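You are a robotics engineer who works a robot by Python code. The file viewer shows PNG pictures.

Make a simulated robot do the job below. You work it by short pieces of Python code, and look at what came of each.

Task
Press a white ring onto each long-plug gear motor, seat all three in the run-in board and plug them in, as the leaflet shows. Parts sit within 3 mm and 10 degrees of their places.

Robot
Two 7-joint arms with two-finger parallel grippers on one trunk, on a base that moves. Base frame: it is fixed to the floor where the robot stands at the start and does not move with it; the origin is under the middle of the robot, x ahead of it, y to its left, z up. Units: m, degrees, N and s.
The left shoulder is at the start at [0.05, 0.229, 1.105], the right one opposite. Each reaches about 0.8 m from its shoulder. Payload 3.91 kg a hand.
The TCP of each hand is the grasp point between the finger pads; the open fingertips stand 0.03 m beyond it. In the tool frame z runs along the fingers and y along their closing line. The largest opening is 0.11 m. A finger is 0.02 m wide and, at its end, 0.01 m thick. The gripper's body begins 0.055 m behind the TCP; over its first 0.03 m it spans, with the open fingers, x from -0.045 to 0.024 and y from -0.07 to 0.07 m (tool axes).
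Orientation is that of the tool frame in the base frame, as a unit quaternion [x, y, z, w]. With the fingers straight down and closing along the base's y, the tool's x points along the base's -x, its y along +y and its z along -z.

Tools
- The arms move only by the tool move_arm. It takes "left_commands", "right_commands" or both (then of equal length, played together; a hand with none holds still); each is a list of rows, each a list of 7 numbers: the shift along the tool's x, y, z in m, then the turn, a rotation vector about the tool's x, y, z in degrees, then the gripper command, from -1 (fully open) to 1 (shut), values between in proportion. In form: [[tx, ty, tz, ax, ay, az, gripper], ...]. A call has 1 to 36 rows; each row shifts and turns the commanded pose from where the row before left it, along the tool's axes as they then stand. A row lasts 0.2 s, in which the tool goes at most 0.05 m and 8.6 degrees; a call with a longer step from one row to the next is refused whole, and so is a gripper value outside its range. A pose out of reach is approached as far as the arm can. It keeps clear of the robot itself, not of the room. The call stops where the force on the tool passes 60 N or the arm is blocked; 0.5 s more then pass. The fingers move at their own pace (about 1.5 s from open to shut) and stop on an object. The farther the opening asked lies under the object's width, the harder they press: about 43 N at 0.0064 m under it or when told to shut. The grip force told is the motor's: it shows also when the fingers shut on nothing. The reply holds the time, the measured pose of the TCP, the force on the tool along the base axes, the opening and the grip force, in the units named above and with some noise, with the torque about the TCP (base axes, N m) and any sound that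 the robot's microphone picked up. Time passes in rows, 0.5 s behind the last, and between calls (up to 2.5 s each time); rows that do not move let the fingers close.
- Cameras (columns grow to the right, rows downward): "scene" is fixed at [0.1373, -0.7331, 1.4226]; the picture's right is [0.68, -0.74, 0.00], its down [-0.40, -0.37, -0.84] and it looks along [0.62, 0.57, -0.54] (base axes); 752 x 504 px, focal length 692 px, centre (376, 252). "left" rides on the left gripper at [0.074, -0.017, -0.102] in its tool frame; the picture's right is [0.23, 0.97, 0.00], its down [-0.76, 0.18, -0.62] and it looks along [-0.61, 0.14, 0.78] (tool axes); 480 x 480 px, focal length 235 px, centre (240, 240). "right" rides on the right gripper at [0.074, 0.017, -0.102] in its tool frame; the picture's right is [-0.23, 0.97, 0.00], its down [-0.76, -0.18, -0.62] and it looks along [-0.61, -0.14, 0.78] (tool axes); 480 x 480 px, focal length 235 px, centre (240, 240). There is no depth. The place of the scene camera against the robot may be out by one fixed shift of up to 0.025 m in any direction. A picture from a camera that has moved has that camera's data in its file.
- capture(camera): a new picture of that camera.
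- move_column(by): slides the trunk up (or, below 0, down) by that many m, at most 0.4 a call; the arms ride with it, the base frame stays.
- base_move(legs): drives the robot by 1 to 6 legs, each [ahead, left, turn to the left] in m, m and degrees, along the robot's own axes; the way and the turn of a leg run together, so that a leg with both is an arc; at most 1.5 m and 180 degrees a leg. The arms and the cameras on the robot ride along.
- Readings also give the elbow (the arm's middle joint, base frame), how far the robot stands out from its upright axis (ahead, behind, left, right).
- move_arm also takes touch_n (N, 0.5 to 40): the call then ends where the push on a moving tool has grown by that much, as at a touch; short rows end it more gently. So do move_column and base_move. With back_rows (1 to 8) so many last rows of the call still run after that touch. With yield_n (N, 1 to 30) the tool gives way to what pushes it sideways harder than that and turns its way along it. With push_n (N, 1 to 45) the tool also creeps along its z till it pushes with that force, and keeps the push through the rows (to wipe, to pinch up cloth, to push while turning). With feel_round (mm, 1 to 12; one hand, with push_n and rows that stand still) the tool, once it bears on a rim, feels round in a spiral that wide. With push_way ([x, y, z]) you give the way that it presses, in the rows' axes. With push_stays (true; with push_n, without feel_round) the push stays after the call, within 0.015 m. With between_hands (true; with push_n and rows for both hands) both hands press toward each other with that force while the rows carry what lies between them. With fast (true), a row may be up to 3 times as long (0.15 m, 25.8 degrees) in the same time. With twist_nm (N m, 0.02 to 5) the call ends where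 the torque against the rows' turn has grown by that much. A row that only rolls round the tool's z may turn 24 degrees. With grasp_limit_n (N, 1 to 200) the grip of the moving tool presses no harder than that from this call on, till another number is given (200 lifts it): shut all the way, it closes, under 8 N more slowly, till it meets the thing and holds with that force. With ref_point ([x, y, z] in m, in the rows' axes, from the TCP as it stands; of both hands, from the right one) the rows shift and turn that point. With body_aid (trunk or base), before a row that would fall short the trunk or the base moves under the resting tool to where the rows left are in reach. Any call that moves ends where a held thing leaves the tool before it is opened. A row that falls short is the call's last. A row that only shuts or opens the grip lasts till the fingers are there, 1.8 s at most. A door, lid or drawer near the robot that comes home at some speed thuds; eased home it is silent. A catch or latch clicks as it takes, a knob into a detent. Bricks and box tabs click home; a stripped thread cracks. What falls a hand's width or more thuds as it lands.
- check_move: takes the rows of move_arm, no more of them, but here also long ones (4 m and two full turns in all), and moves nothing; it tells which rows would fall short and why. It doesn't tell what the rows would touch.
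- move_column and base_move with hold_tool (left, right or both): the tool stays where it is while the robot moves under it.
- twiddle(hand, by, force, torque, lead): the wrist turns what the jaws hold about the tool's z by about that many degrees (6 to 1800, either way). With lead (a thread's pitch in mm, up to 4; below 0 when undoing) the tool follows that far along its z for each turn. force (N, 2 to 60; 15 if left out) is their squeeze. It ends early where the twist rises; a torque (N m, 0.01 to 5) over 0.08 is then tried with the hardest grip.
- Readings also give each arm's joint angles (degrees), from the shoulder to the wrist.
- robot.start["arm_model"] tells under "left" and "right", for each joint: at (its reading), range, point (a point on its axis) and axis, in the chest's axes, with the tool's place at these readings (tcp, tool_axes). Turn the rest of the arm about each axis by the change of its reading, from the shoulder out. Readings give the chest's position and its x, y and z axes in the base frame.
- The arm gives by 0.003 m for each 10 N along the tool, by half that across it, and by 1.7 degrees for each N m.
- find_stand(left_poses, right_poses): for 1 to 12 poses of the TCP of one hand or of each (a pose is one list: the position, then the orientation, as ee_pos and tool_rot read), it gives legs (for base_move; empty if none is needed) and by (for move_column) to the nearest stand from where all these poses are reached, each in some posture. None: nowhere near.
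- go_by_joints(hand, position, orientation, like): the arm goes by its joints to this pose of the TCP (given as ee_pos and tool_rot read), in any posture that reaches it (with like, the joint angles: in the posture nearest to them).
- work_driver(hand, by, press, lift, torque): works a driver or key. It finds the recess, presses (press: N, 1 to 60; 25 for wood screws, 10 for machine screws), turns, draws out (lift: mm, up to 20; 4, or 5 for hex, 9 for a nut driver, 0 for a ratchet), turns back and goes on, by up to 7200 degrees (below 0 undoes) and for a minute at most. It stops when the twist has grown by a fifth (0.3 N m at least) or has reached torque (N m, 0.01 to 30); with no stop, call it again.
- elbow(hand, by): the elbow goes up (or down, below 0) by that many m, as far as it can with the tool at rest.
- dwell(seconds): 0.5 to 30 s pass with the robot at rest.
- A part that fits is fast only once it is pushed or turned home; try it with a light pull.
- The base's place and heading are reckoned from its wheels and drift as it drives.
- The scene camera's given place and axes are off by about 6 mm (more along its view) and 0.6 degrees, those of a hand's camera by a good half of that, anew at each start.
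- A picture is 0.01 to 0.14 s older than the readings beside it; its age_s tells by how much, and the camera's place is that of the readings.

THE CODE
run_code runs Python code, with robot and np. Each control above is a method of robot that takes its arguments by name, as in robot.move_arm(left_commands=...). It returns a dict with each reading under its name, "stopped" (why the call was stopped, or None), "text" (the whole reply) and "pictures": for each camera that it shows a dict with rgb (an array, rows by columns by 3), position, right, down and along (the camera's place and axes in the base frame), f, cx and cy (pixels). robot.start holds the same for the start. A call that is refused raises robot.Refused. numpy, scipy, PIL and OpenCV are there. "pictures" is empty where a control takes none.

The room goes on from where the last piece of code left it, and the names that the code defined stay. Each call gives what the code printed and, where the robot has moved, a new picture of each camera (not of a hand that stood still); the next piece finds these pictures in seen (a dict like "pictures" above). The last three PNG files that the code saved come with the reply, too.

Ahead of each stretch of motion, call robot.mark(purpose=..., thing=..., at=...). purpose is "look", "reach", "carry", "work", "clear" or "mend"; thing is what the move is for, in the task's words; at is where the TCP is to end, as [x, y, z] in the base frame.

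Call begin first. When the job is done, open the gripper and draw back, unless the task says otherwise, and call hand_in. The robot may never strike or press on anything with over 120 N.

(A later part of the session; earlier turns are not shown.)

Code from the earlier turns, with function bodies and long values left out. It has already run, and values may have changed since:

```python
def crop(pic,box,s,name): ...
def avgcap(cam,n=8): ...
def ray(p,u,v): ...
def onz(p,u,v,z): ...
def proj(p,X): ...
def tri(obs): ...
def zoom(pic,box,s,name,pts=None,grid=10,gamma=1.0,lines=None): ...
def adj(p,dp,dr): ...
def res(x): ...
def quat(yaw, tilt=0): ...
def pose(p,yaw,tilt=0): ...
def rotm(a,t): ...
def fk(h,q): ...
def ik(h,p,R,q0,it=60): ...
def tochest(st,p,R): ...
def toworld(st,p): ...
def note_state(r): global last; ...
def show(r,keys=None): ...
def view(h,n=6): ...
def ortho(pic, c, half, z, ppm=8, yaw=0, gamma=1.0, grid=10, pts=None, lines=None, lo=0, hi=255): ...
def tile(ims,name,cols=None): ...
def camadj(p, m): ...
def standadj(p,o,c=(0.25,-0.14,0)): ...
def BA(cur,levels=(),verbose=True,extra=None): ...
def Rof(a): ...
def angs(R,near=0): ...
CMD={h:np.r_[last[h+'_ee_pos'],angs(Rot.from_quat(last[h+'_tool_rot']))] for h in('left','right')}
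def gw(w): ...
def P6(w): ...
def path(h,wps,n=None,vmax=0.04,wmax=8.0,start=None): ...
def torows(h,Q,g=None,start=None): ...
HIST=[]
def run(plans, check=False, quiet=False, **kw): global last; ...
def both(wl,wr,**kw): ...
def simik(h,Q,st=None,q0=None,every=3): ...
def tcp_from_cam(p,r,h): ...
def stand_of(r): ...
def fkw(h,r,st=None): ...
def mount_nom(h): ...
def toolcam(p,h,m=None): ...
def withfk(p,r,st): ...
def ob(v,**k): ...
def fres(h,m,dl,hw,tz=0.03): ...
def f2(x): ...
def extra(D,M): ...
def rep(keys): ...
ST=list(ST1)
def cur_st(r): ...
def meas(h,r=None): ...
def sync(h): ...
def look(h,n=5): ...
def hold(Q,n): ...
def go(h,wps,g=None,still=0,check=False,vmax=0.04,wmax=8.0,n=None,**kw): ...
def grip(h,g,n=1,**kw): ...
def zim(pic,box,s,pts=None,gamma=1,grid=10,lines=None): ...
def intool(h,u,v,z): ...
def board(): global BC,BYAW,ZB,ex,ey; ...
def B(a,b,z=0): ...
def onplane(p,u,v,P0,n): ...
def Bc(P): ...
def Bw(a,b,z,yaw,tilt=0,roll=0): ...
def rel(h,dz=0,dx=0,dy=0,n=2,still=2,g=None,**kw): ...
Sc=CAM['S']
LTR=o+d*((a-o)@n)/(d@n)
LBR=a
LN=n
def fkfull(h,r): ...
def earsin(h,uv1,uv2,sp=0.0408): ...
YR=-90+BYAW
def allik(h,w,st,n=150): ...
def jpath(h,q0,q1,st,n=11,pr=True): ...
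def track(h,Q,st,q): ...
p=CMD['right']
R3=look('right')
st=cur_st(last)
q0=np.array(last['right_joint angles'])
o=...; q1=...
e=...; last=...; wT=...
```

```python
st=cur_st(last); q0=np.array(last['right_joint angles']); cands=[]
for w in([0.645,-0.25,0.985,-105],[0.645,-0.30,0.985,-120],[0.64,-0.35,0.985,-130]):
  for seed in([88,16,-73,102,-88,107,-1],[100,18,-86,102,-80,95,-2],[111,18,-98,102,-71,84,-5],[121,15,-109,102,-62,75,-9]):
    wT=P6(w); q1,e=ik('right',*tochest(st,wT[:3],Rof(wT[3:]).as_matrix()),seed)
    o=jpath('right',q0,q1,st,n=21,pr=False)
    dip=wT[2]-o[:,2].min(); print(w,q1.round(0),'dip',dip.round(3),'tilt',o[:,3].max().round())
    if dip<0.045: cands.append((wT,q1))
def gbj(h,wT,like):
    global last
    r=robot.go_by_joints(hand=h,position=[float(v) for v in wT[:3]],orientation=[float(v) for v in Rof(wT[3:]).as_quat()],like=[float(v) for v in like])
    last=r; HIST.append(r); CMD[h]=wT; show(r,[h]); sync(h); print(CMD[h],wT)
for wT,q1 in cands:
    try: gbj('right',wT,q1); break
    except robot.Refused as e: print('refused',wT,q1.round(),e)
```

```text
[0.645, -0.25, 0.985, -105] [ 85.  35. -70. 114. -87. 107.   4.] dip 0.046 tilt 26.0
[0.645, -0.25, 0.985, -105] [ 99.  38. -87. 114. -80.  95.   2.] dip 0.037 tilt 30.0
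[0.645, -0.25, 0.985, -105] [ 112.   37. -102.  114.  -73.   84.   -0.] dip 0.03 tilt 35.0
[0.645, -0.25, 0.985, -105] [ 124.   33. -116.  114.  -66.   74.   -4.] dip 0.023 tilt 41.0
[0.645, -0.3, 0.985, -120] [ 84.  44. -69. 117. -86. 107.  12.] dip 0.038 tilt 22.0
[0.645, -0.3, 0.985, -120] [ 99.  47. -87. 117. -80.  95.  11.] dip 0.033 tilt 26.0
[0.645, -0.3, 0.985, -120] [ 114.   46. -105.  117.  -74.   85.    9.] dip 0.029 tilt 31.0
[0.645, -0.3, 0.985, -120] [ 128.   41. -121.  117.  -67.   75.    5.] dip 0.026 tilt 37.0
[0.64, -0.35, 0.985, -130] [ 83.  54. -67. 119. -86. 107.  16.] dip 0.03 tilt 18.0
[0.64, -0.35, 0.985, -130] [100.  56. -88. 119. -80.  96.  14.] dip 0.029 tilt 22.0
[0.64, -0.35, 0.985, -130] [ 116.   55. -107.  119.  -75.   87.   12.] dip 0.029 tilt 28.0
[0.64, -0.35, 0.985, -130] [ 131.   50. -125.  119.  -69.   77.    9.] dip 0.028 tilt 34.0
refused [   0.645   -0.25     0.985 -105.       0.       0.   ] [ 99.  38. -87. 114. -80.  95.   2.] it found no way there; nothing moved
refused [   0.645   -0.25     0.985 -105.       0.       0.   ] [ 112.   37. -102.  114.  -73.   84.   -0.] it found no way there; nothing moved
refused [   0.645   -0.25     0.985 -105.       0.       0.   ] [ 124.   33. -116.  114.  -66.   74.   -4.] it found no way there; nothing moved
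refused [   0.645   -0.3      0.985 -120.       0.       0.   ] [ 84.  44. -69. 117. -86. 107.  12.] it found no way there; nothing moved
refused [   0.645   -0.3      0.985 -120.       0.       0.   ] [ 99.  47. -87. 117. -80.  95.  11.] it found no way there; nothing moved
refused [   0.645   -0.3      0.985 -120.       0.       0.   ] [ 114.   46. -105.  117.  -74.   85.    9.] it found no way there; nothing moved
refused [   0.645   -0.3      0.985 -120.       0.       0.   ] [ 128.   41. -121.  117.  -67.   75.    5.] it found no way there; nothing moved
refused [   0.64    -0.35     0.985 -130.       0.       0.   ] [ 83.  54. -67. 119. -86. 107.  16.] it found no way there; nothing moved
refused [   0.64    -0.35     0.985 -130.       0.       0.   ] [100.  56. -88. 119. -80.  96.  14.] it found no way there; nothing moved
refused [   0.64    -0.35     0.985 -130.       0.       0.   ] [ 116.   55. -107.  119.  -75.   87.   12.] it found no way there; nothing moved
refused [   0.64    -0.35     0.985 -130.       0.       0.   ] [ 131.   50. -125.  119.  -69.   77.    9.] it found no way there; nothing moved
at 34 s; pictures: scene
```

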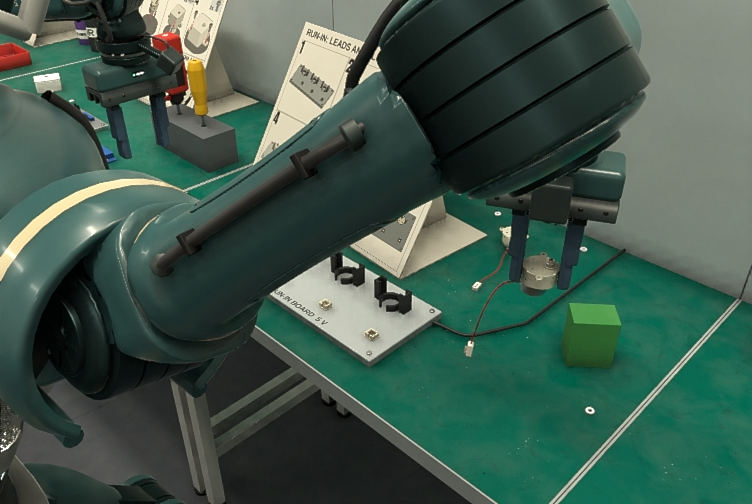

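```python
st=cur_st(last); q0=np.array(last['right_joint angles']); res_=[]
def swivel_solutions(h,w,st,seeds):
    out=[]
    for s in seeds:
        q,e=ik(h,*tochest(st,w[:3],Rof(w[3:]).as_matrix()),s)
        if e<3e-4: out.append(q)
    return out
for x in(0.54,0.57,0.60,0.63):
  for y in(-0.52,-0.46,-0.40):
    for z in(0.99,1.03):
      w=P6([x,y,z,-145])
      for q1 in swivel_solutions('right',w,st,[[j1,70,-j1*.8,120,-80,105,15] for j1 in(10,30,50,70,90)]):
        if q1[1]>88: continue
        o=jpath('right',q0,q1,st,n=11,pr=False); res_.append((o[:,3].max(),min(z,1.04)-o[:,2].min(),w,q1))
res_.sort(key=lambda a:a[0])
for t,d,w,q in res_[:25]: print(round(t,1),round(d,3),w[:4],q.round())
```

```text
2.9 0.0 [   0.57   -0.52    0.99 -145.  ] [ 13.  82.   7. 125. -84. 111.   2.]
3.0 -0.0 [   0.6    -0.52    0.99 -145.  ] [ 38.  77. -17. 120. -88. 114.   1.]
3.0 0.0 [   0.6    -0.52    0.99 -145.  ] [ 40.  78. -19. 120. -88. 113.   1.]
3.4 0.002 [   0.57   -0.52    1.03 -145.  ] [ 45.  85. -19. 123. -78. 114.   3.]
3.4 0.002 [   0.57   -0.52    1.03 -145.  ] [ 45.  85. -19. 123. -78. 114.   3.]
3.8 0.001 [   0.6    -0.52    0.99 -145.  ] [ 53.  83. -35. 120. -85. 108.   1.]
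4.1 0.003 [   0.57   -0.52    1.03 -145.  ] [ 56.  87. -31. 123. -78. 112.   3.]
4.4 0.004 [   0.63   -0.52    0.99 -145.  ] [ 52.  74. -31. 113. -91. 114.  -0.]
4.4 0.004 [   0.63   -0.52    0.99 -145.  ] [ 52.  74. -31. 113. -91. 114.  -0.]
4.9 0.0 [   0.54   -0.52    0.99 -145.  ] [-12.  79.  35. 131. -83. 114.   3.]
4.9 0.004 [   0.63   -0.52    0.99 -145.  ] [ 56.  75. -37. 113. -89. 112.  -0.]
5.1 0.0 [   0.54   -0.52    1.03 -145.  ] [-20.  86.  48. 128. -75. 114.   4.]
5.5 0.003 [   0.6    -0.52    0.99 -145.  ] [ 70.  84. -54. 120. -84. 105.   1.]
5.5 0.0 [   0.54   -0.46    0.99 -145.  ] [ 53.  85. -33. 136. -78. 105.  16.]
5.7 0.0 [   0.54   -0.46    0.99 -145.  ] [ 37.  81. -16. 136. -79. 110.  17.]
5.8 0.007 [   0.57   -0.52    1.03 -145.  ] [ 74.  88. -50. 123. -77. 111.   2.]
6.2 0.01 [   0.6    -0.52    1.03 -145.  ] [ 68.  81. -43. 117. -81. 114.   2.]
6.2 0.01 [   0.6    -0.52    1.03 -145.  ] [ 68.  81. -43. 117. -81. 114.   2.]
6.2 0.01 [   0.6    -0.52    1.03 -145.  ] [ 68.  81. -43. 117. -81. 114.   2.]
6.3 0.0 [   0.54   -0.46    0.99 -145.  ] [ 32.  77.  -9. 136. -80. 114.  18.]
6.5 0.003 [   0.57   -0.46    0.99 -145.  ] [ 46.  75. -25. 131. -83. 114.  16.]
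6.5 0.003 [   0.57   -0.46    0.99 -145.  ] [ 46.  75. -25. 131. -83. 114.  16.]
6.6 0.003 [   0.57   -0.46    0.99 -145.  ] [ 55.  78. -36. 131. -82. 110.  16.]
6.7 0.002 [   0.54   -0.46    0.99 -145.  ] [ 71.  87. -52. 136. -77. 104.  16.]
6.7 0.006 [   0.63   -0.52    0.99 -145.  ] [ 71.  79. -54. 113. -87. 107.  -1.]
at 34 s; pictures: none, as the robot has not moved
```

```python
done=False
for w,seed in(([0.62,-0.41,0.99,-140],[75,64,-58,121,-86,110,15]),([0.60,-0.46,0.99,-145],[68,72,-50,126,-84,108,15]),([0.60,-0.52,0.99,-145],[70,84,-54,120,-84,105,1]),([0.60,-0.52,0.99,-145],[53,83,-35,120,-85,108,1])):
    wT=P6(w); q1,e=ik('right',*tochest(st,wT[:3],Rof(wT[3:]).as_matrix()),seed)
    o=jpath('right',q0,q1,st,n=21,pr=False); print(w,q1.round(),'tilt',o[:,3].max().round(1))
    try: gbj('right',wT,q1); done=True; break
    except robot.Refused as e: print('refused',e)
```

```text
[0.62, -0.41, 0.99, -140] [ 75.  65. -57. 123. -85. 110.  18.] tilt 12.9
t 38.2 stopped None
right [ 0.6194 -0.4094  0.9889] ypr [-140.01   -0.04    0.11] F [0.2, -0.3, 0.3] M [-0.03, -0.01, -0.01] w 0.0337 gf 27.3 q [77.3, 64.7, -59.6, 122.6, -84.3, 108.9, 17.6] elb [0.4514, -0.6384, 1.0814]
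[   0.6206   -0.4088    0.9911 -139.9391   -0.0968   -0.0533] [   0.62   -0.41    0.99 -140.      0.      0.  ]
at 38 s; pictures: scene, right
```

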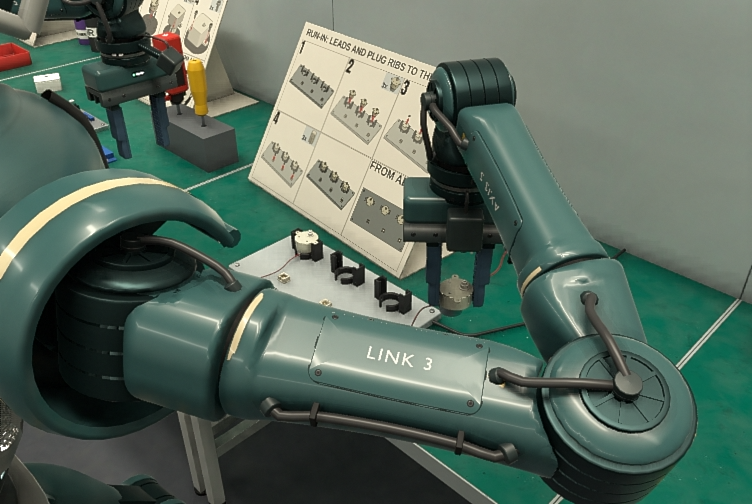

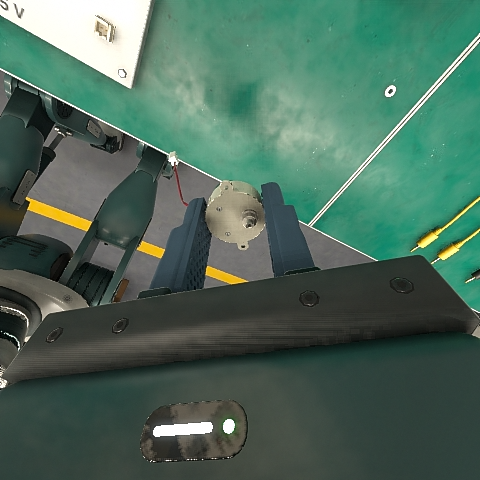

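```python
WPS=[Bw(-48,-70,172,YR-10),Bw(-44,-0.6,150,YR)]
r=go('right',WPS,check=True)
if 'every row' in r['text']:
    go('right',WPS,vmax=0.035)
    R4=look('right'); print(Bc(R4['tcp']))
    zoom(R4,(100,60,420,330),3.5,'a.png',grid=20)
```

```text
every row is in reach
right rows 10 meas-cmd [-0.65 -0.89 -1.85 -0.17 -0.03 -0.12]
t 41.4 stopped None
right [ 0.6444 -0.1466  0.9602] ypr [-92.76  -0.16   0.17] F [0.3, 0.0, -0.6] M [0.01, 0.01, 0.0] w 0.0337 gf 27.3 q [90.0, 18.0, -82.0, 103.8, -88.2, 97.8, -1.1] elb [0.6061, -0.4393, 1.1101]
  | right joints allow a turn about the tool's z of: [170.0, -170.0]
[-44.6068  -1.5205 148.1533]
at 42 s; pictures: scene, right, a.png
```

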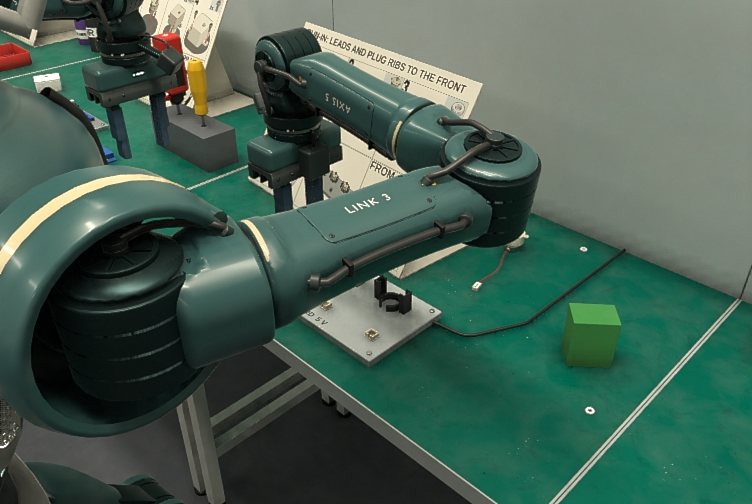

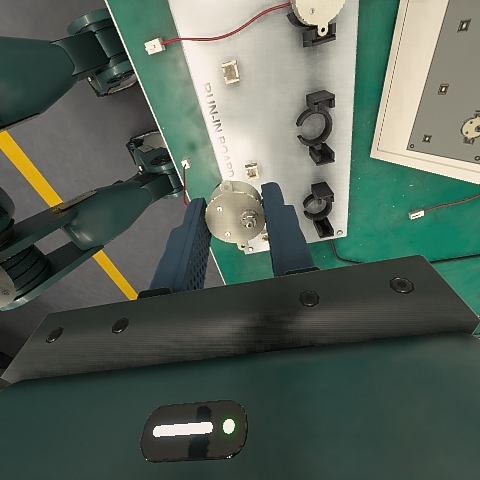

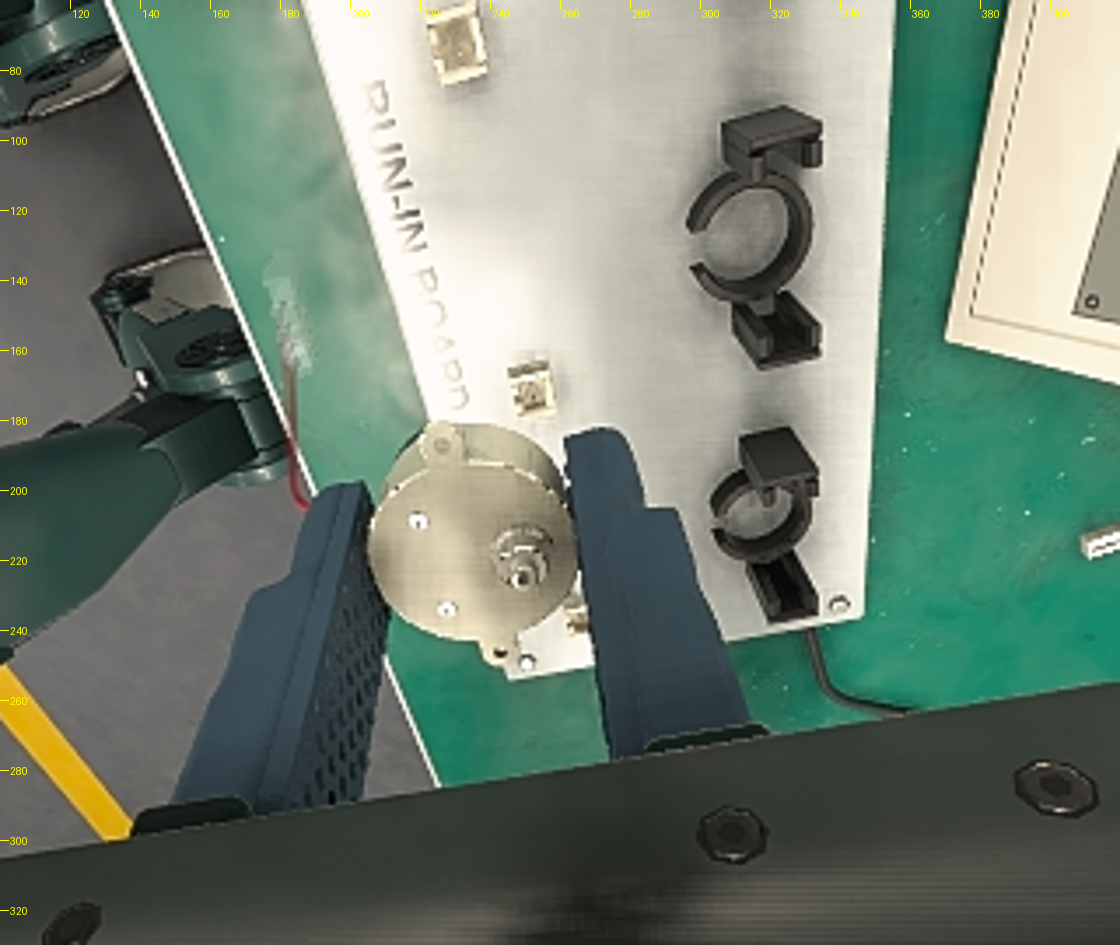

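```python
ims=[]
for i in range(6):
    p=look('right',1); ims.append(zim(p,(160,120,220,220),4))
tile(ims,'a.png')
tile([ortho(R4,B(35,0),(27,38),ZB+z,ppm=8,yaw=BYAW,gamma=.6) for z in(0,.009,.033)]+[ortho(R4,B(-85,90),(27,38),ZB+z,ppm=8,yaw=BYAW) for z in(-.006,)],'b.png',2)
```

```text
at 42 s; pictures: a.png, b.png
```

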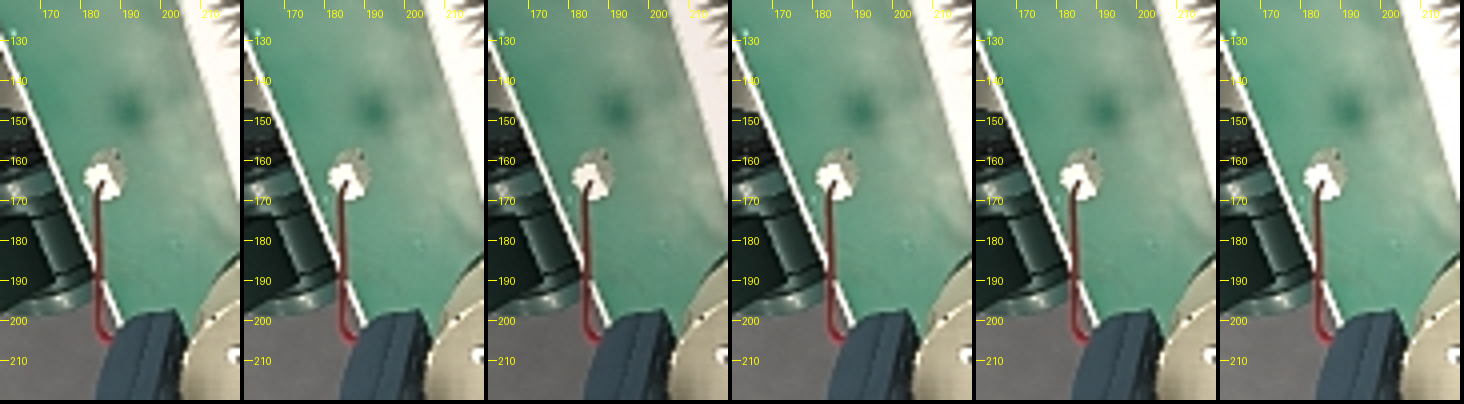

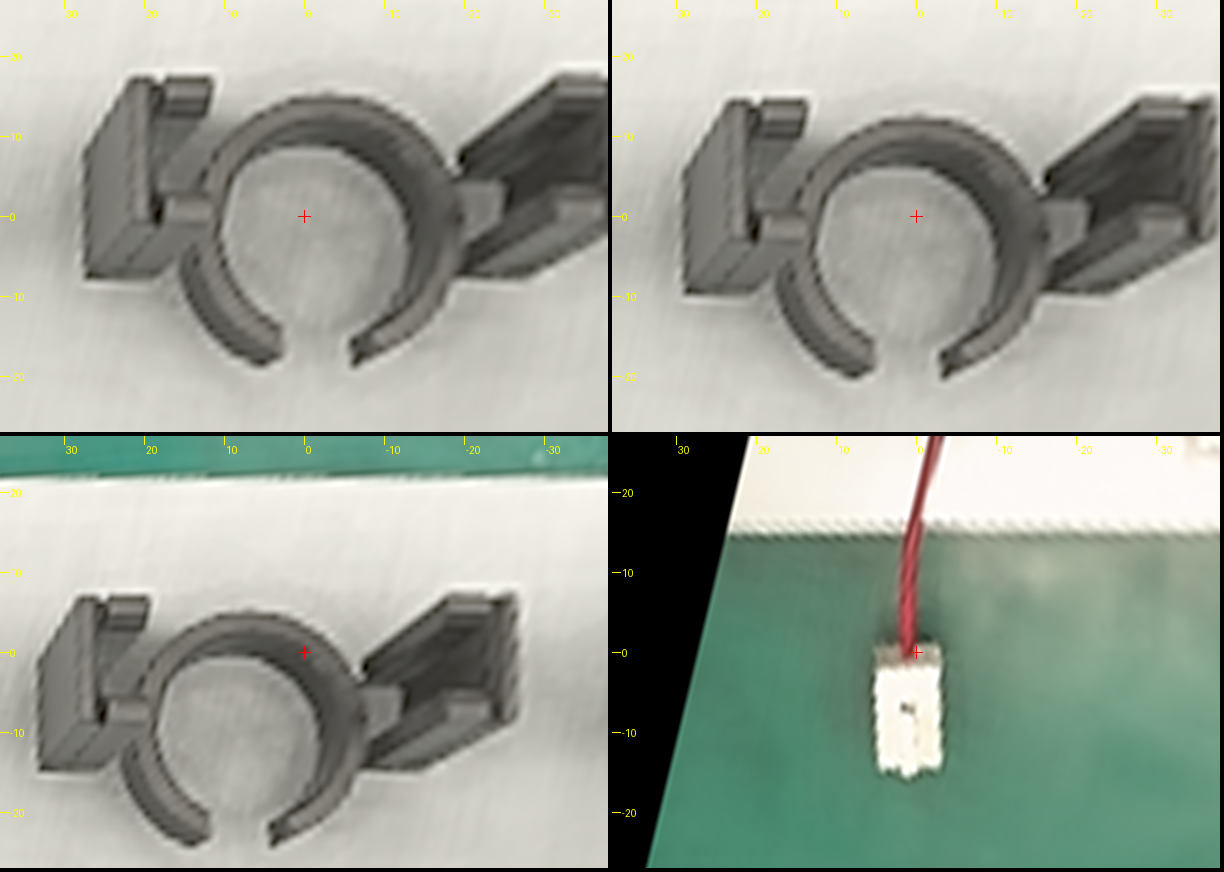

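```python
def cur_st(r):
    s=list(ST); s[3]=r['chest position'][2]+0.0003; return s
for z in(5,15,25): print(Bc(onz(p,186,164,ZB+z/1000)))
sync('right')
go('right',[Bw(-46,-0.4,122,YR),Bw(-17,-0.4,103,YR),Bw(16,-0.4,83,YR),Bw(35.2,-0.4,62,YR)],vmax=0.02)
R5=look('right'); print(Bc(R5['tcp']))
zoom(R5,(50,110,320,290),4.5,'a.png',grid=20,gamma=.8)
tile([ortho(R5,B(35,0),(27,38),ZB+z,ppm=8,yaw=BYAW,gamma=.6) for z in(0,.033)],'b.png',2)
```

```text
[-100.2513   -4.893     5.    ]
[-97.1635  -1.7806  15.    ]
[-94.0758   1.3319  25.    ]
right rows 9 meas-cmd [ 2.24  1.34 -2.38  0.26 -0.07 -0.07]
t 44.7 stopped None
right [ 0.7256 -0.1462  0.8707] ypr [-92.27   0.08   0.08] F [-1.0, 0.6, 0.6] M [-0.02, 0.04, 0.03] w 0.0337 gf 27.4 q [82.6, 14.5, -88.3, 84.5, -97.2, 89.2, -17.5] elb [0.6067, -0.4214, 1.0695]
  | right joints allow a turn about the tool's z of: [190.0, -150.0]
[37.3763  1.0431 59.6219]
at 45 s; pictures: scene, right, a.png, b.png
```

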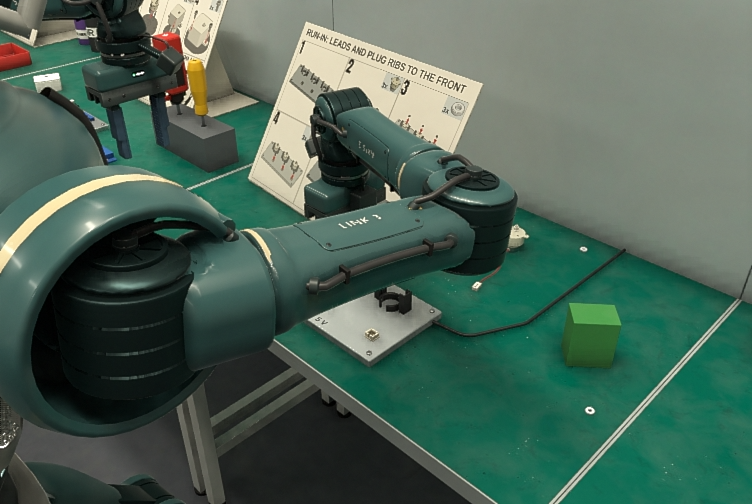

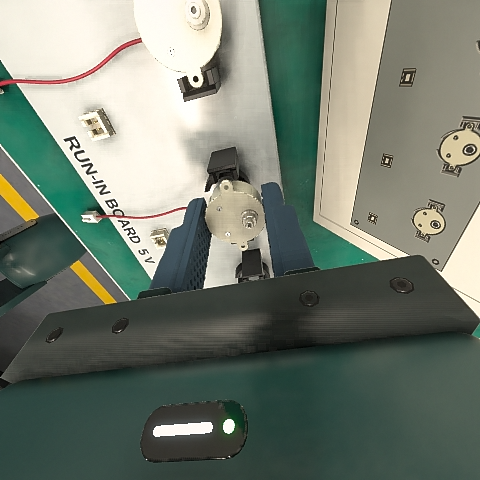

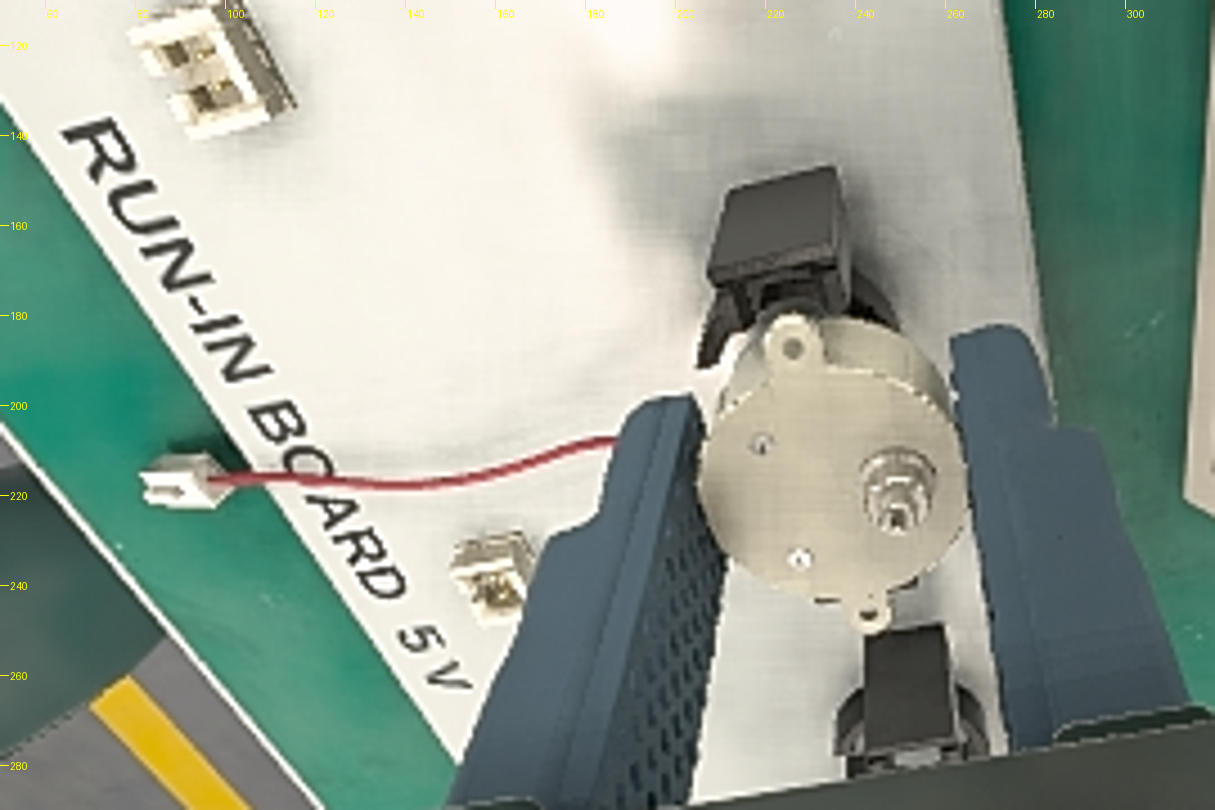

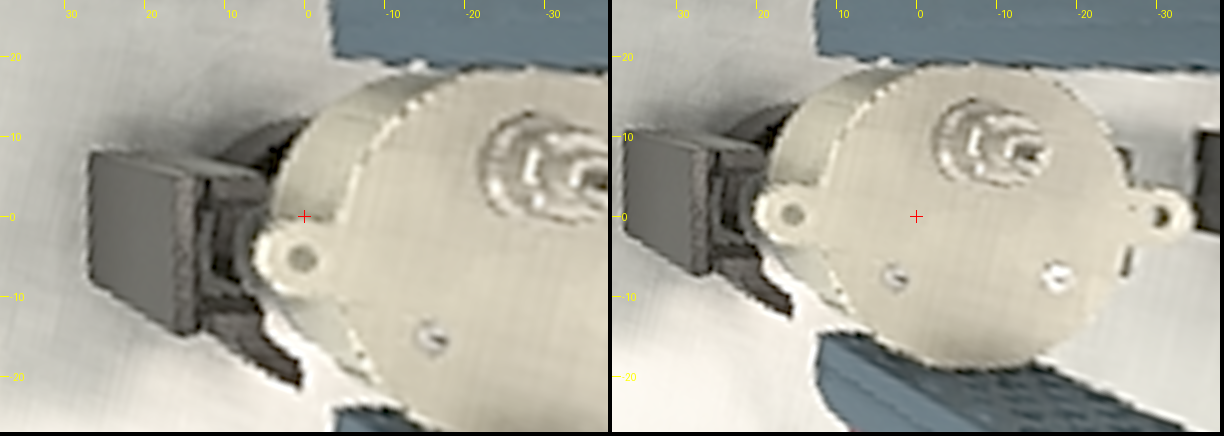

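```python
sync('right')
robot.mark(purpose='work',thing='front long-plug gear motor',at=list(B(35,-1,43)))
go('right',[Bw(35.2,-1.0,56,YR),Bw(35.2,-1.0,50,YR),Bw(35.2,-1.0,26,YR)],vmax=0.003,touch_n=25)
R6=look('right'); print(Bc(R6['tcp']),Bc(last['right_ee_pos']))
zoom(R6,(50,130,320,290),4.5,'a.png',grid=20,gamma=.8)
```

```text
right rows 14 meas-cmd [ 0.56  0.82 16.23 -0.29  0.39  0.11]
t 48.0 stopped stopped in row 14 (right hand): the force on the tool changed by as much as was asked; the commanded pose now lies on the row's line, as far along as the tool got
right [ 0.7259 -0.1483  0.8538] ypr [-92.84   0.48  -0.17] F [-0.6, 0.1, 3.6] M [0.02, -0.04, 0.01] w 0.0337 gf 26.9 q [80.9, 14.9, -89.1, 84.6, -98.4, 87.4, -17.1] elb [0.6027, -0.4242, 1.0597]
  | right joints allow a turn about the tool's z of: [190.0, -150.0]
  | stopped in row 14 (right hand): the force on the tool changed by as much as was asked; the commanded pose now lies on the row's line, as far along as the tool got
[35.7193 -0.1594 42.2297] [35.5274 -0.6856 42.6927]
at 48 s; pictures: scene, right, a.png
```

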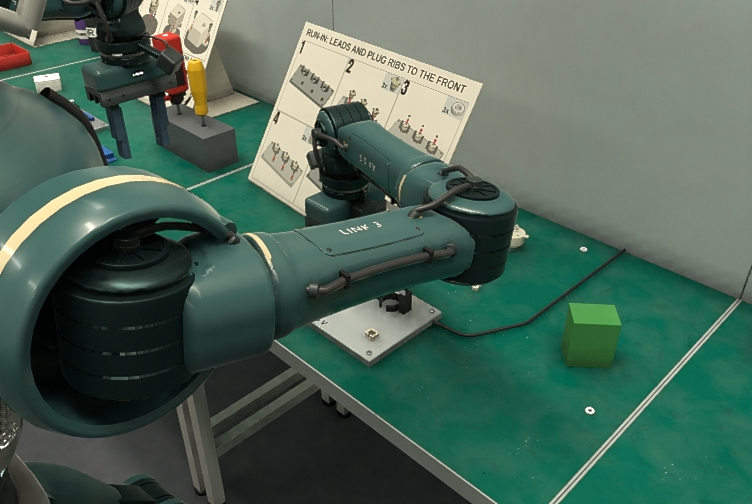

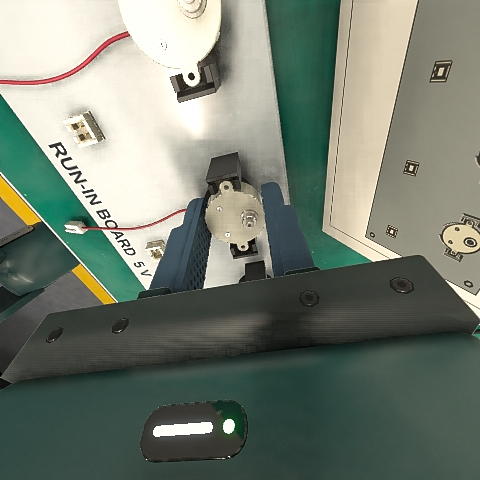

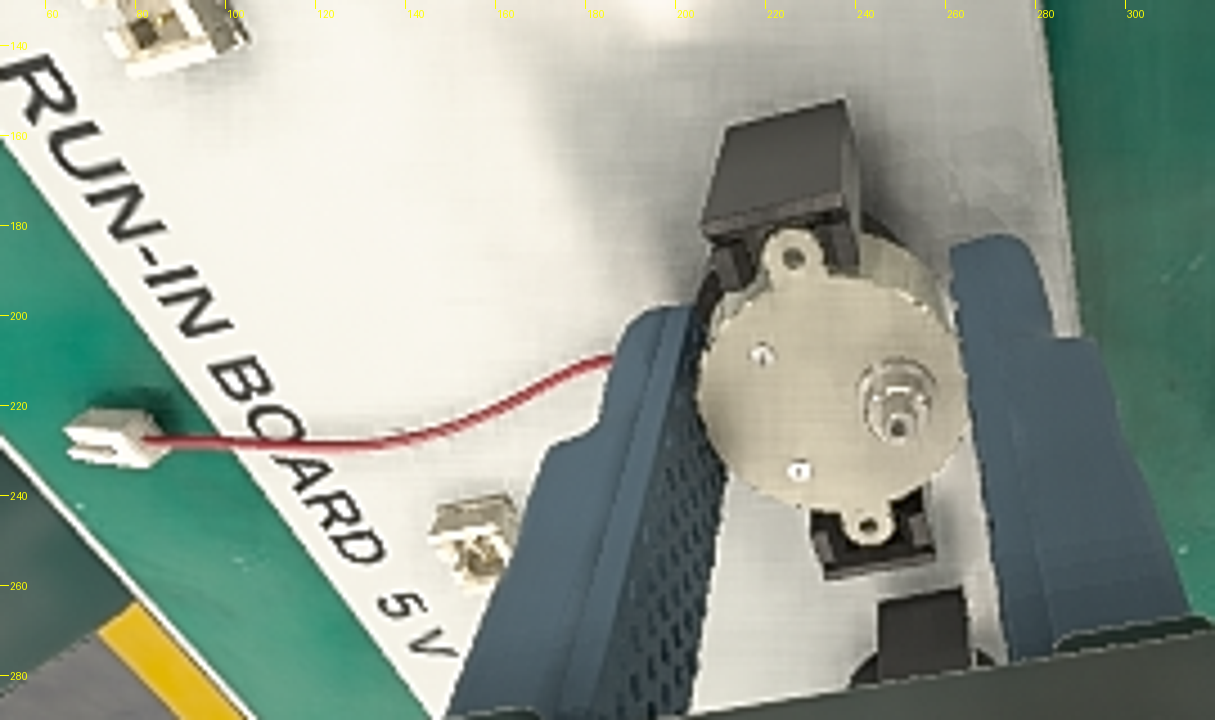

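```python
r=rel('right',0.004,n=2,still=3)
R7=look('right',3); print(Bc(R7['tcp']),Bc(last['right_ee_pos']))
tile([zim(R6,(185,145,285,270),6),zim(R7,(185,145,285,270),6)],'a.png')
```

```text
right rows 5 meas-cmd [-0.94 -0.65 -2.3   0.08  0.16 -0.03]
t 49.1 stopped None
right [ 0.7241 -0.1491  0.8552] ypr [-92.84   0.57  -0.1 ] F [3.1, 2.8, -1.4] M [0.1, -0.1, -0.01] w 0.0337 gf 27.2 q [81.0, 15.2, -89.0, 85.1, -98.3, 87.4, -17.0] elb [0.6036, -0.4256, 1.0576]
  | right joints allow a turn about the tool's z of: [190.0, -150.0]
[34.8116 -0.8544 43.9257] [33.7648 -1.565  44.0927]
at 49 s; pictures: scene, a.png
```

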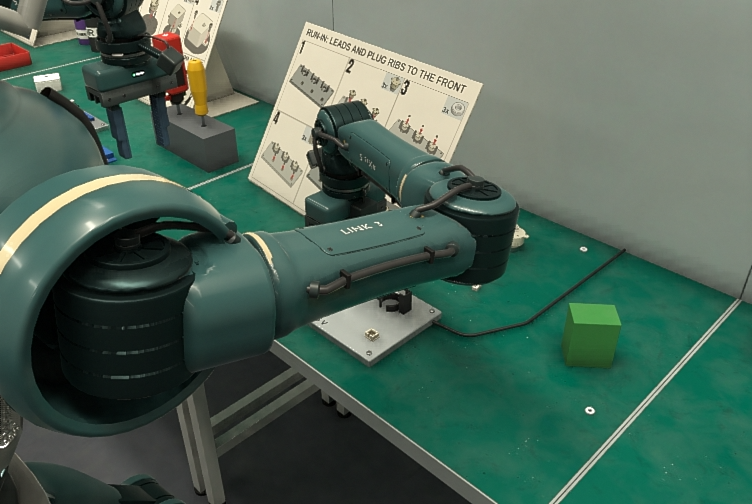

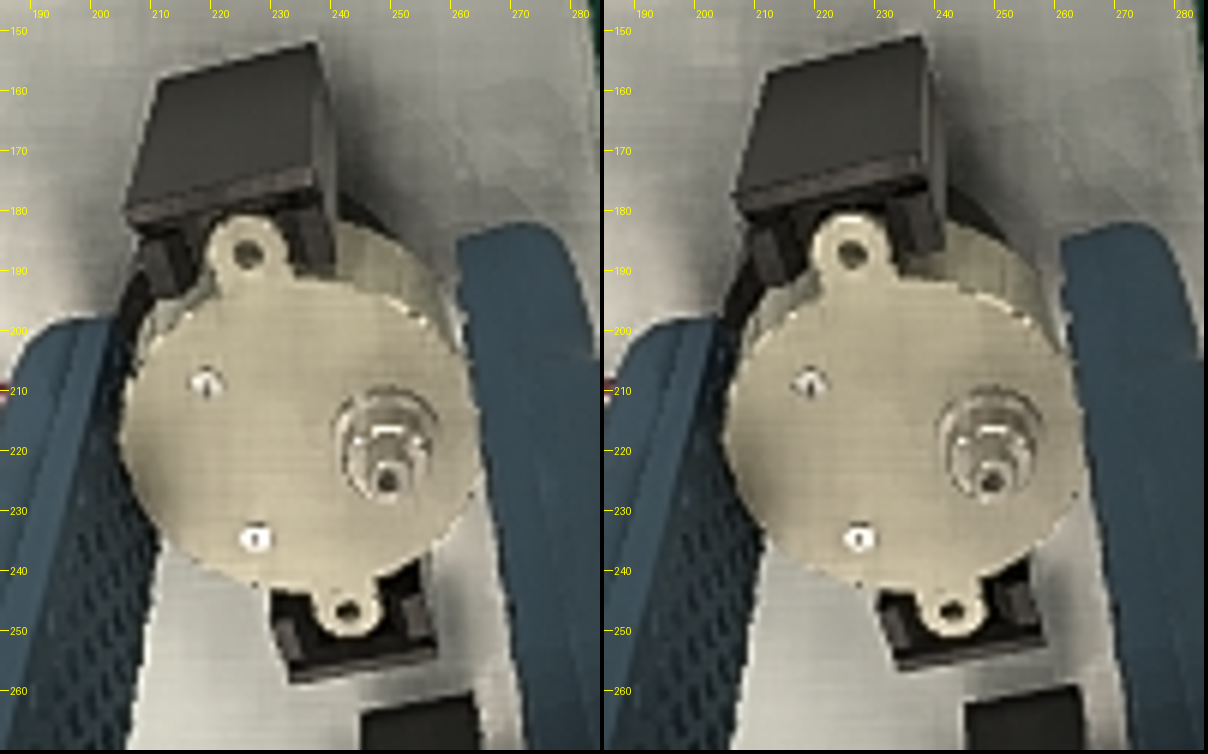

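```python
r=rel('right',-0.009,dx=0.001,dy=0.001,n=4,still=0,touch_n=8)
print(Bc(last['right_ee_pos']))
for u,v in[(70,259),(45,286),(40,300),(20,320),(15,338),(2,350)]: print(u,v,onplane(R3,u,v,np.array([0.253,-0.136,0]),np.array([0,1.,0]))-[0.253,-0.136,0])
for u,v in[(105,150),(85,118),(50,95),(20,440),(45,495),(55,375)]: print('S',u,v,onplane(Sc,u,v,np.array([0.253,-0.136,0]),np.array([0,1.,0]))-[0.253,-0.136,0])
print(last['stands out'])
# leaflet as a plate; distance of arm segments to it
LU=LTR-LBR; LH=np.linalg.norm(LU); LU=LU/LH
def dleaf(P):
    d=np.atleast_2d(P)-LBR; a=np.clip(d@LN,0,0.42); b=np.clip(d@LU,0,LH); return np.linalg.norm(d-np.outer(a,LN)-np.outer(b,LU),axis=1)
def swivel(h,w,st,n=60):
    s=allik(h,P6(w),st,n); s=s[(s[:,1]<90)] if len(s) else s
    out=[]
    for q in s:
        pts=toworld(st,fk(h,q)[2]); seg=pts[3]+np.linspace(0,1,30)[:,None]*(pts[5]-pts[3])
        rad=np.interp(np.linspace(0,1,30),[0,.15,.35,.85,1],[.06,.05,.04,.03,.04])
        out.append((round(float((dleaf(seg)-rad).min()),3),q.round(),pts[3].round(3)))
    out.sort(key=lambda a:a[2][2]); return out
for st in([0.42,-0.27,25,1.104],[0.44,-0.25,30,1.104],[0.44,-0.25,15,1.104]):
    print('stand',st,'shoulder',toworld(st,[0.05,-0.229,0]))
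    for nm,w in(('B1',[1.0415,-0.1964,0.83,0]),('B1',[1.0415,-0.1964,0.83,90])):
        o=swivel('right',w,st,40)
        for a in o[::max(1,len(o)//4)]: print('  ',nm,w[3],*a)
```

```text
right rows 4 meas-cmd [-1.7  -1.56  5.41  0.1   0.19 -0.16]
t 50.5 stopped stopped in row 4 (right hand): the force on the tool changed by as much as was asked; the commanded pose now lies on the row's line, as far along as the tool got
right [ 0.7249 -0.1489  0.8536] ypr [-92.84   0.49   0.15] F [0.0, 0.5, 0.3] M [0.01, -0.01, -0.02] w 0.0337 gf 27.0 q [80.9, 15.2, -89.1, 85.1, -98.5, 87.2, -17.0] elb [0.6061, -0.4254, 1.0565]
  | right joints allow a turn about the tool's z of: [190.0, -150.0]
  | stopped in row 4 (right hand): the force on the tool changed by as much as was asked; the commanded pose now lies on the row's line, as far along as the tool got
[34.5551 -1.3296 42.4927]
70 259 [-0.0142  0.      0.7076]
45 286 [-0.0069  0.      0.8009]
40 300 [-0.024   0.      0.8254]
20 320 [-0.0147  0.      0.8794]
15 338 [-0.0376  0.      0.9039]
2 350 [-0.0294  0.      0.9311]
S 105 150 [0.1644 0.     1.1156]
S 85 118 [0.1529 0.     1.1514]
S 50 95 [0.1276 0.     1.1802]
S 20 440 [0.006  0.     0.8474]
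S 45 495 [0.008  0.     0.7583]
S 55 375 [0.0576 0.     0.9011]
[0.529, 0.295, 0.573, 0.348]
stand [0.42, -0.27, 25, 1.104] shoulder [ 0.5621 -0.4564  1.104 ]
   B1 0 0.043 [  55.    9.  -25.   59. -153.  108. -139.] [ 0.818 -0.382  0.944]
   B1 0 -0.019 [  57.  -20.   33.   59.  -39. -105.   10.] [ 0.754 -0.259  0.959]
   B1 0 0.054 [  73.   24.  -74.   59. -108.   90. -123.] [ 0.862 -0.438  1.027]
   B1 0 0.045 [  93.   23. -115.   59.  105.  -71.   57.] [ 0.871 -0.427  1.111]
   B1 0 0.031 [ 105.   14. -145.   59.  -44.   58. -131.] [ 0.858 -0.386  1.165]
   B1 90 0.006 [ 53. -10.  12.  59. 163. 110. 110.] [ 0.772 -0.301  0.936]
   B1 90 -0.015 [ 56. -19.  29.  59. 145. 106. 102.] [ 0.757 -0.267  0.954]
   B1 90 0.054 [ 66.  21. -58.  59.  59. -97. -36.] [ 0.852 -0.428  0.995]
   B1 90 0.05 [ 84.  25. -97.  59.  90. -80. -31.] [ 0.871 -0.438  1.074]
   B1 90 -0.019 [105. -21. 146.  59.  46.  59.  97.] [ 0.781 -0.244  1.163]
stand [0.44, -0.25, 30, 1.104] shoulder [ 0.5978 -0.4233  1.104 ]
   B1 0 -0.032 [  49.  -18.   32.   76.  -38. -112.    4.] [ 0.759 -0.229  0.923]
   B1 0 -0.036 [  51.  -21.   36.   76.  -43. -110.    1.] [ 0.755 -0.217  0.932]
   B1 0 0.064 [  65.   37.  -64.   76. -112.   95. -117.] [ 0.89  -0.455  1.002]
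   B1 0 0.063 [  75.   40.  -82.   76. -101.   86. -114.] [ 0.9   -0.461  1.043]
   B1 0 -0.013 [ 109.  -22.  142.   76. -124.  -55.   -5.] [ 0.789 -0.192  1.184]
   B1 90 0.057 [  47.   20.  -24.   76. -146.  113.  138.] [ 0.844 -0.398  0.916]
   B1 90 -0.036 [  51.  -21.   36.   76.  -43. -110.  -89.] [ 0.755 -0.217  0.932]
   B1 90 0.065 [ 62.  36. -59.  76.  65. -97. -28.] [ 0.886 -0.452  0.992]
   B1 90 0.045 [ 110.   27. -144.   76.  124.  -55.  -31.] [ 0.897 -0.403  1.184]
   B1 90 -0.009 [110. -20. 146.  76.  52.  53.  87.] [ 0.795 -0.2    1.192]
stand [0.44, -0.25, 15, 1.104] shoulder [ 0.5476 -0.4583  1.104 ]
   B1 0 0.004 [  55.  -18.    8.   52.  163.  107. -160.] [ 0.769 -0.303  0.951]
   B1 0 -0.001 [  56.  -20.   13.   52.  157.  106. -162.] [ 0.765 -0.294  0.955]
   B1 0 0.044 [  63.    5.  -45.   52.   42. -101.   46.] [ 0.824 -0.4    0.976]
   B1 0 0.043 [  87.   12. -103.   52.  -84.   77. -125.] [ 0.856 -0.424  1.084]
   B1 0 0.033 [  97.    7. -129.   52.  -59.   66. -129.] [ 0.852 -0.401  1.131]
   B1 90 0.024 [  55.   -8.  -12.   52.    6. -108.  -60.] [ 0.789 -0.343  0.947]
   B1 90 -0.004 [  56.  -22.   16.   52.  -26. -105.  -74.] [ 0.762 -0.288  0.957]
   B1 90 0.041 [  60.    2.  -37.   52. -146.  104.  132.] [ 0.816 -0.388  0.965]
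   B1 90 0.048 [  73.   12.  -71.   52. -112.   91.  143.] [ 0.845 -0.424  1.021]
   B1 90 0.025 [ 103.    1. -146.   52.  -39.   60.  135.] [ 0.842 -0.375  1.157]
at 50 s; pictures: scene
```

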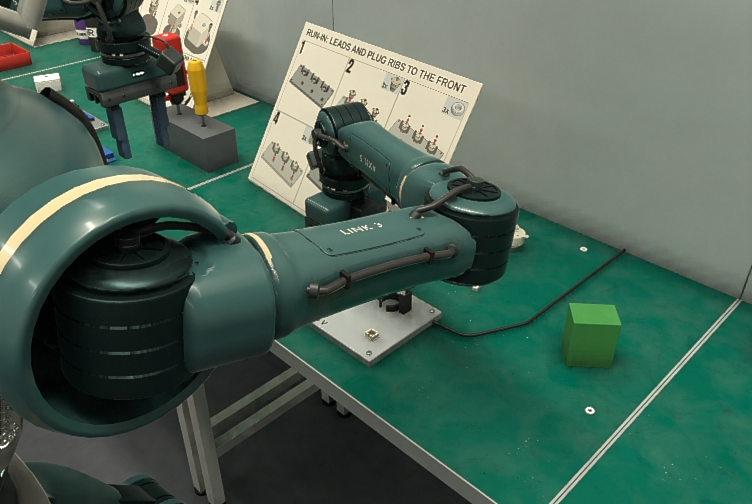

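```python
def tostand(w,sfrom,sto):
    w=P6(w); p,_=tochest(sfrom,w[:3],np.eye(3)); return np.r_[toworld(sto,p),w[3]-sfrom[2]+sto[2],w[4:]]
def chk(h,W):
    # long rows, cut to at most 60 degrees
    Q=[];a=CMD[h];idx=[]
    for w in W:
        w=P6(w); n=int(np.ceil(max(np.abs(w[3:]-a[3:]).max()/60,1)))
        Q+=[a+(w-a)*(i+1)/n for i in range(n)]; a=w; idx.append(len(Q))
    print('rows of the waypoints',idx); return run({h:(np.array(Q),None)},check=True)
sync('right'); stn=cur_st(last)
SB=[0.39,-0.28,22,stn[3]]
W=[[0.985,-0.346,0.95,-80],[0.969,-0.272,0.8435,-80],[0.96,-0.35,0.975,-80],[0.72,-0.33,0.975,YR],Bw(-44,-90,122,YR),Bw(35,-90,44,YR),Bw(35,-90,100,YR),[0.8,-0.36,0.92,-40],[1.038,-0.359,0.83,0],[0.85,-0.36,0.92,0],Bw(43,-90,66,0),[0.85,-0.36,0.92,0],[1.03,-0.33,0.88,0],[1.0415,-0.1964,0.83,0],[1.03,-0.33,0.88,0],[0.8,-0.33,0.92,0],Bw(43,0,66,0)]
chk('right',[tostand(w,SB,stn) for w in W])
q=last['right_joint angles']; a=tostand(CMD['right'],stn,SB)
for w in W:
    q,e=track('right',path('right',[w],start=a),SB,q); a=P6(w); print(a.round(3),q.round(),round(e,4),toworld(SB,fk('right',q)[2][3]).round(3))
print(tostand(W[0],SB,stn))
```

```text
rows of the waypoints [1, 2, 3, 4, 5, 6, 7, 8, 9, 10, 11, 12, 13, 14, 15, 16, 17]
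every row is in reach
[  0.985  -0.346   0.95  -80.      0.      0.   ] [ 90.  47. -83.  84. -91.  96. -42.] 0.0 [ 0.811 -0.589  1.107]
[  0.969  -0.272   0.844 -80.      0.      0.   ] [ 80.  37. -88.  79. -97.  85. -35.] 0.0001 [ 0.824 -0.534  1.062]
[  0.96   -0.35    0.975 -80.      0.      0.   ] [ 92.  50. -82.  90. -89.  99. -38.] 0.0001 [ 0.805 -0.603  1.116]
[  0.72   -0.33    0.975 -92.553   0.      0.   ] [ 94.  53. -79. 139. -78.  97.  21.] 0.0 [ 0.797 -0.618  1.123]
[  0.642  -0.234   0.933 -92.553   0.      0.   ] [ 91.  24. -87. 135. -87.  92.  46.] 0.0 [ 0.833 -0.467  1.111]
[  0.721  -0.238   0.855 -92.553   0.      0.   ] [  83.   34.  -95.  126. -100.   86.   27.] 0.0 [ 0.828 -0.518  1.071]
[  0.721  -0.238   0.911 -92.553   0.      0.   ] [ 89.  34. -90. 127. -91.  90.  27.] 0.0001 [ 0.829 -0.518  1.1  ]
[  0.8   -0.36   0.92 -40.     0.     0.  ] [ 90.  62. -89. 129. -90.  91. -52.] 0.0001 [ 0.771 -0.659  1.106]
[ 1.038 -0.359  0.83   0.     0.     0.   ] [  82.   41.  -92.   65.  -92.   81. -134.] 0.0 [ 0.819 -0.559  1.07 ]
[ 0.85 -0.36  0.92  0.    0.    0.  ] [  90.   61.  -90.  118.  -90.   91. -100.] 0.0 [ 0.777 -0.652  1.107]
[ 0.729 -0.238  0.877  0.     0.     0.   ] [ 85.  34. -93. 125. -97.  87. -67.] 0.0 [ 0.828 -0.521  1.083]
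[ 0.85 -0.36  0.92  0.    0.    0.  ] [  90.   61.  -90.  118.  -90.   90. -100.] 0.0 [ 0.777 -0.652  1.108]
[ 1.03 -0.33  0.88  0.    0.    0.  ] [  87.   39.  -91.   68.  -91.   86. -130.] 0.0 [ 0.823 -0.547  1.091]
[ 1.042 -0.196  0.83   0.     0.     0.   ] [  82.   11.  -92.   34.  -92.   82. -134.] 0.0 [ 0.819 -0.394  1.063]
[ 1.03 -0.33  0.88  0.    0.    0.  ] [  87.   39.  -91.   68.  -91.   86. -130.] 0.0001 [ 0.823 -0.548  1.091]
[ 0.8  -0.33  0.92  0.    0.    0.  ] [ 91.  56. -90. 126. -89.  90. -88.] 0.0 [ 0.79  -0.63   1.108]
[ 0.733 -0.148  0.877  0.     0.     0.   ] [ 86.  18. -93. 108. -95.  87. -68.] 0.0001 [ 0.829 -0.432  1.084]
[   0.7817   -0.4179    0.95   -101.73      0.        0.    ]
at 50 s; pictures: scene
```

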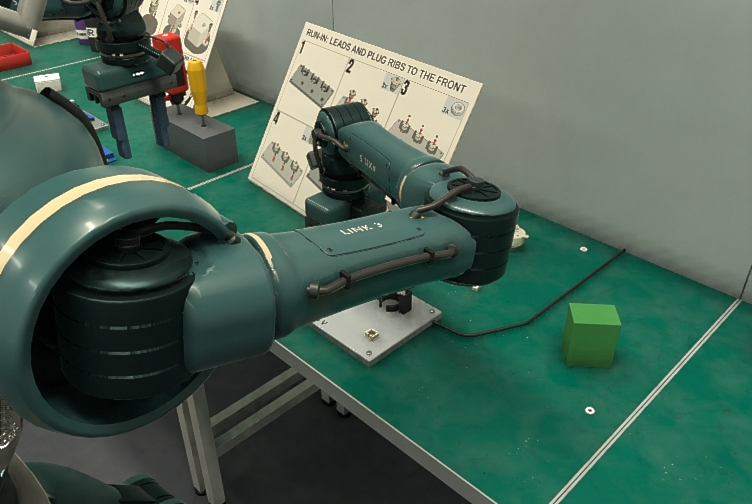

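```python
SB=[0.395,-0.268,22,stn[3]]
r=chk('right',[tostand(w,SB,stn) for w in W])
assert 'every row' in r['text']
w0=tostand([0.975,-0.35,0.95,-80],SB,stn); print(w0)
robot.mark(purpose='clear',thing='front long-plug gear motor',at=list(w0[:3]))
grip('right',gw(.05),quiet=True); sync('right'); p=CMD['right']
go('right',[[p[0],p[1],0.895,YR],[0.728,-0.22,0.935,YR-2],w0],g=gw(.056))
R8=look('right')
th=SB[2]-stn[2]; d=np.array(SB[:2])-stn[:2]; a=np.radians(stn[2]+th/2); k=np.sinc(np.radians(th/2)/np.pi)
leg=[float((d[0]*np.cos(a)+d[1]*np.sin(a))/k),float((-d[0]*np.sin(a)+d[1]*np.cos(a))/k),float(th)]; print(leg)
robot.mark(purpose='reach',thing='rear long-plug gear motor',at=[0.975,-0.35,0.95])
r=robot.base_move(legs=[leg]); last=r; HIST.append(r); print(r['text'])
```

```text
rows of the waypoints [1, 2, 3, 4, 5, 6, 7, 8, 9, 10, 11, 12, 13, 14, 15, 16, 17]
every row is in reach
[   0.7618   -0.4272    0.95   -101.73      0.        0.    ]
right rows 11 meas-cmd [-1.5   0.56  3.24  0.11  0.06 -0.22]
t 53.7 stopped None
right [ 0.7602 -0.4279  0.9533] ypr [-101.61   -0.07    0.09] F [-0.5, -0.6, -0.2] M [-0.05, 0.0, 0.03] w 0.056 gf 0.0 q [88.2, 51.6, -80.8, 89.7, -91.3, 97.6, -40.2] elb [0.5132, -0.5947, 1.1039]
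  | right joints allow a turn about the tool's z of: [210.0, -130.0]
[0.11418337929791451, -0.15750901315914959, 21.73]
time_s: 55.8
left_ee_pos: [0.6142, 0.1061, 1.001]
left_tool_rot: [0.814, -0.58, 0.002, 0.001]
left_force: [0.8, 0.7, -0.4]
left_moment: [-0.03, -0.01, -0.01]
left_gripper_width: 0.0499
left_grip_force: 0.2
left_joint angles: [113.5, 68.2, -98.6, 126.6, -74.8, 95.4, -34.0]
left_elbow: [0.3616, 0.2696, 1.158]
right_ee_pos: [0.9687, -0.3542, 0.9523]
right_tool_rot: [0.645, 0.764, 0.001, 0.001]
right_force: [-0.1, 0.3, -0.1]
right_moment: [0.03, -0.02, -0.01]
right_gripper_width: 0.056
right_grip_force: 0.1
right_joint angles: [88.2, 51.6, -80.9, 89.7, -91.4, 97.5, -40.2]
right_elbow: [0.799, -0.6005, 1.1019]
trunk travel left (down, up): [-0.326, 0.177]
robot x, y, heading: [0.3882, -0.2667, 21.6]
stands out: [0.565, 0.295, 0.572, 0.526]
chest position: [0.3905, -0.2683, 1.1066]
chest axes: [[0.9296, 0.3686, -0.0001], [-0.3686, 0.9296, 0.0001], [0.0001, 0.0, 1.0]]
at 56 s; pictures: scene, right, left
```

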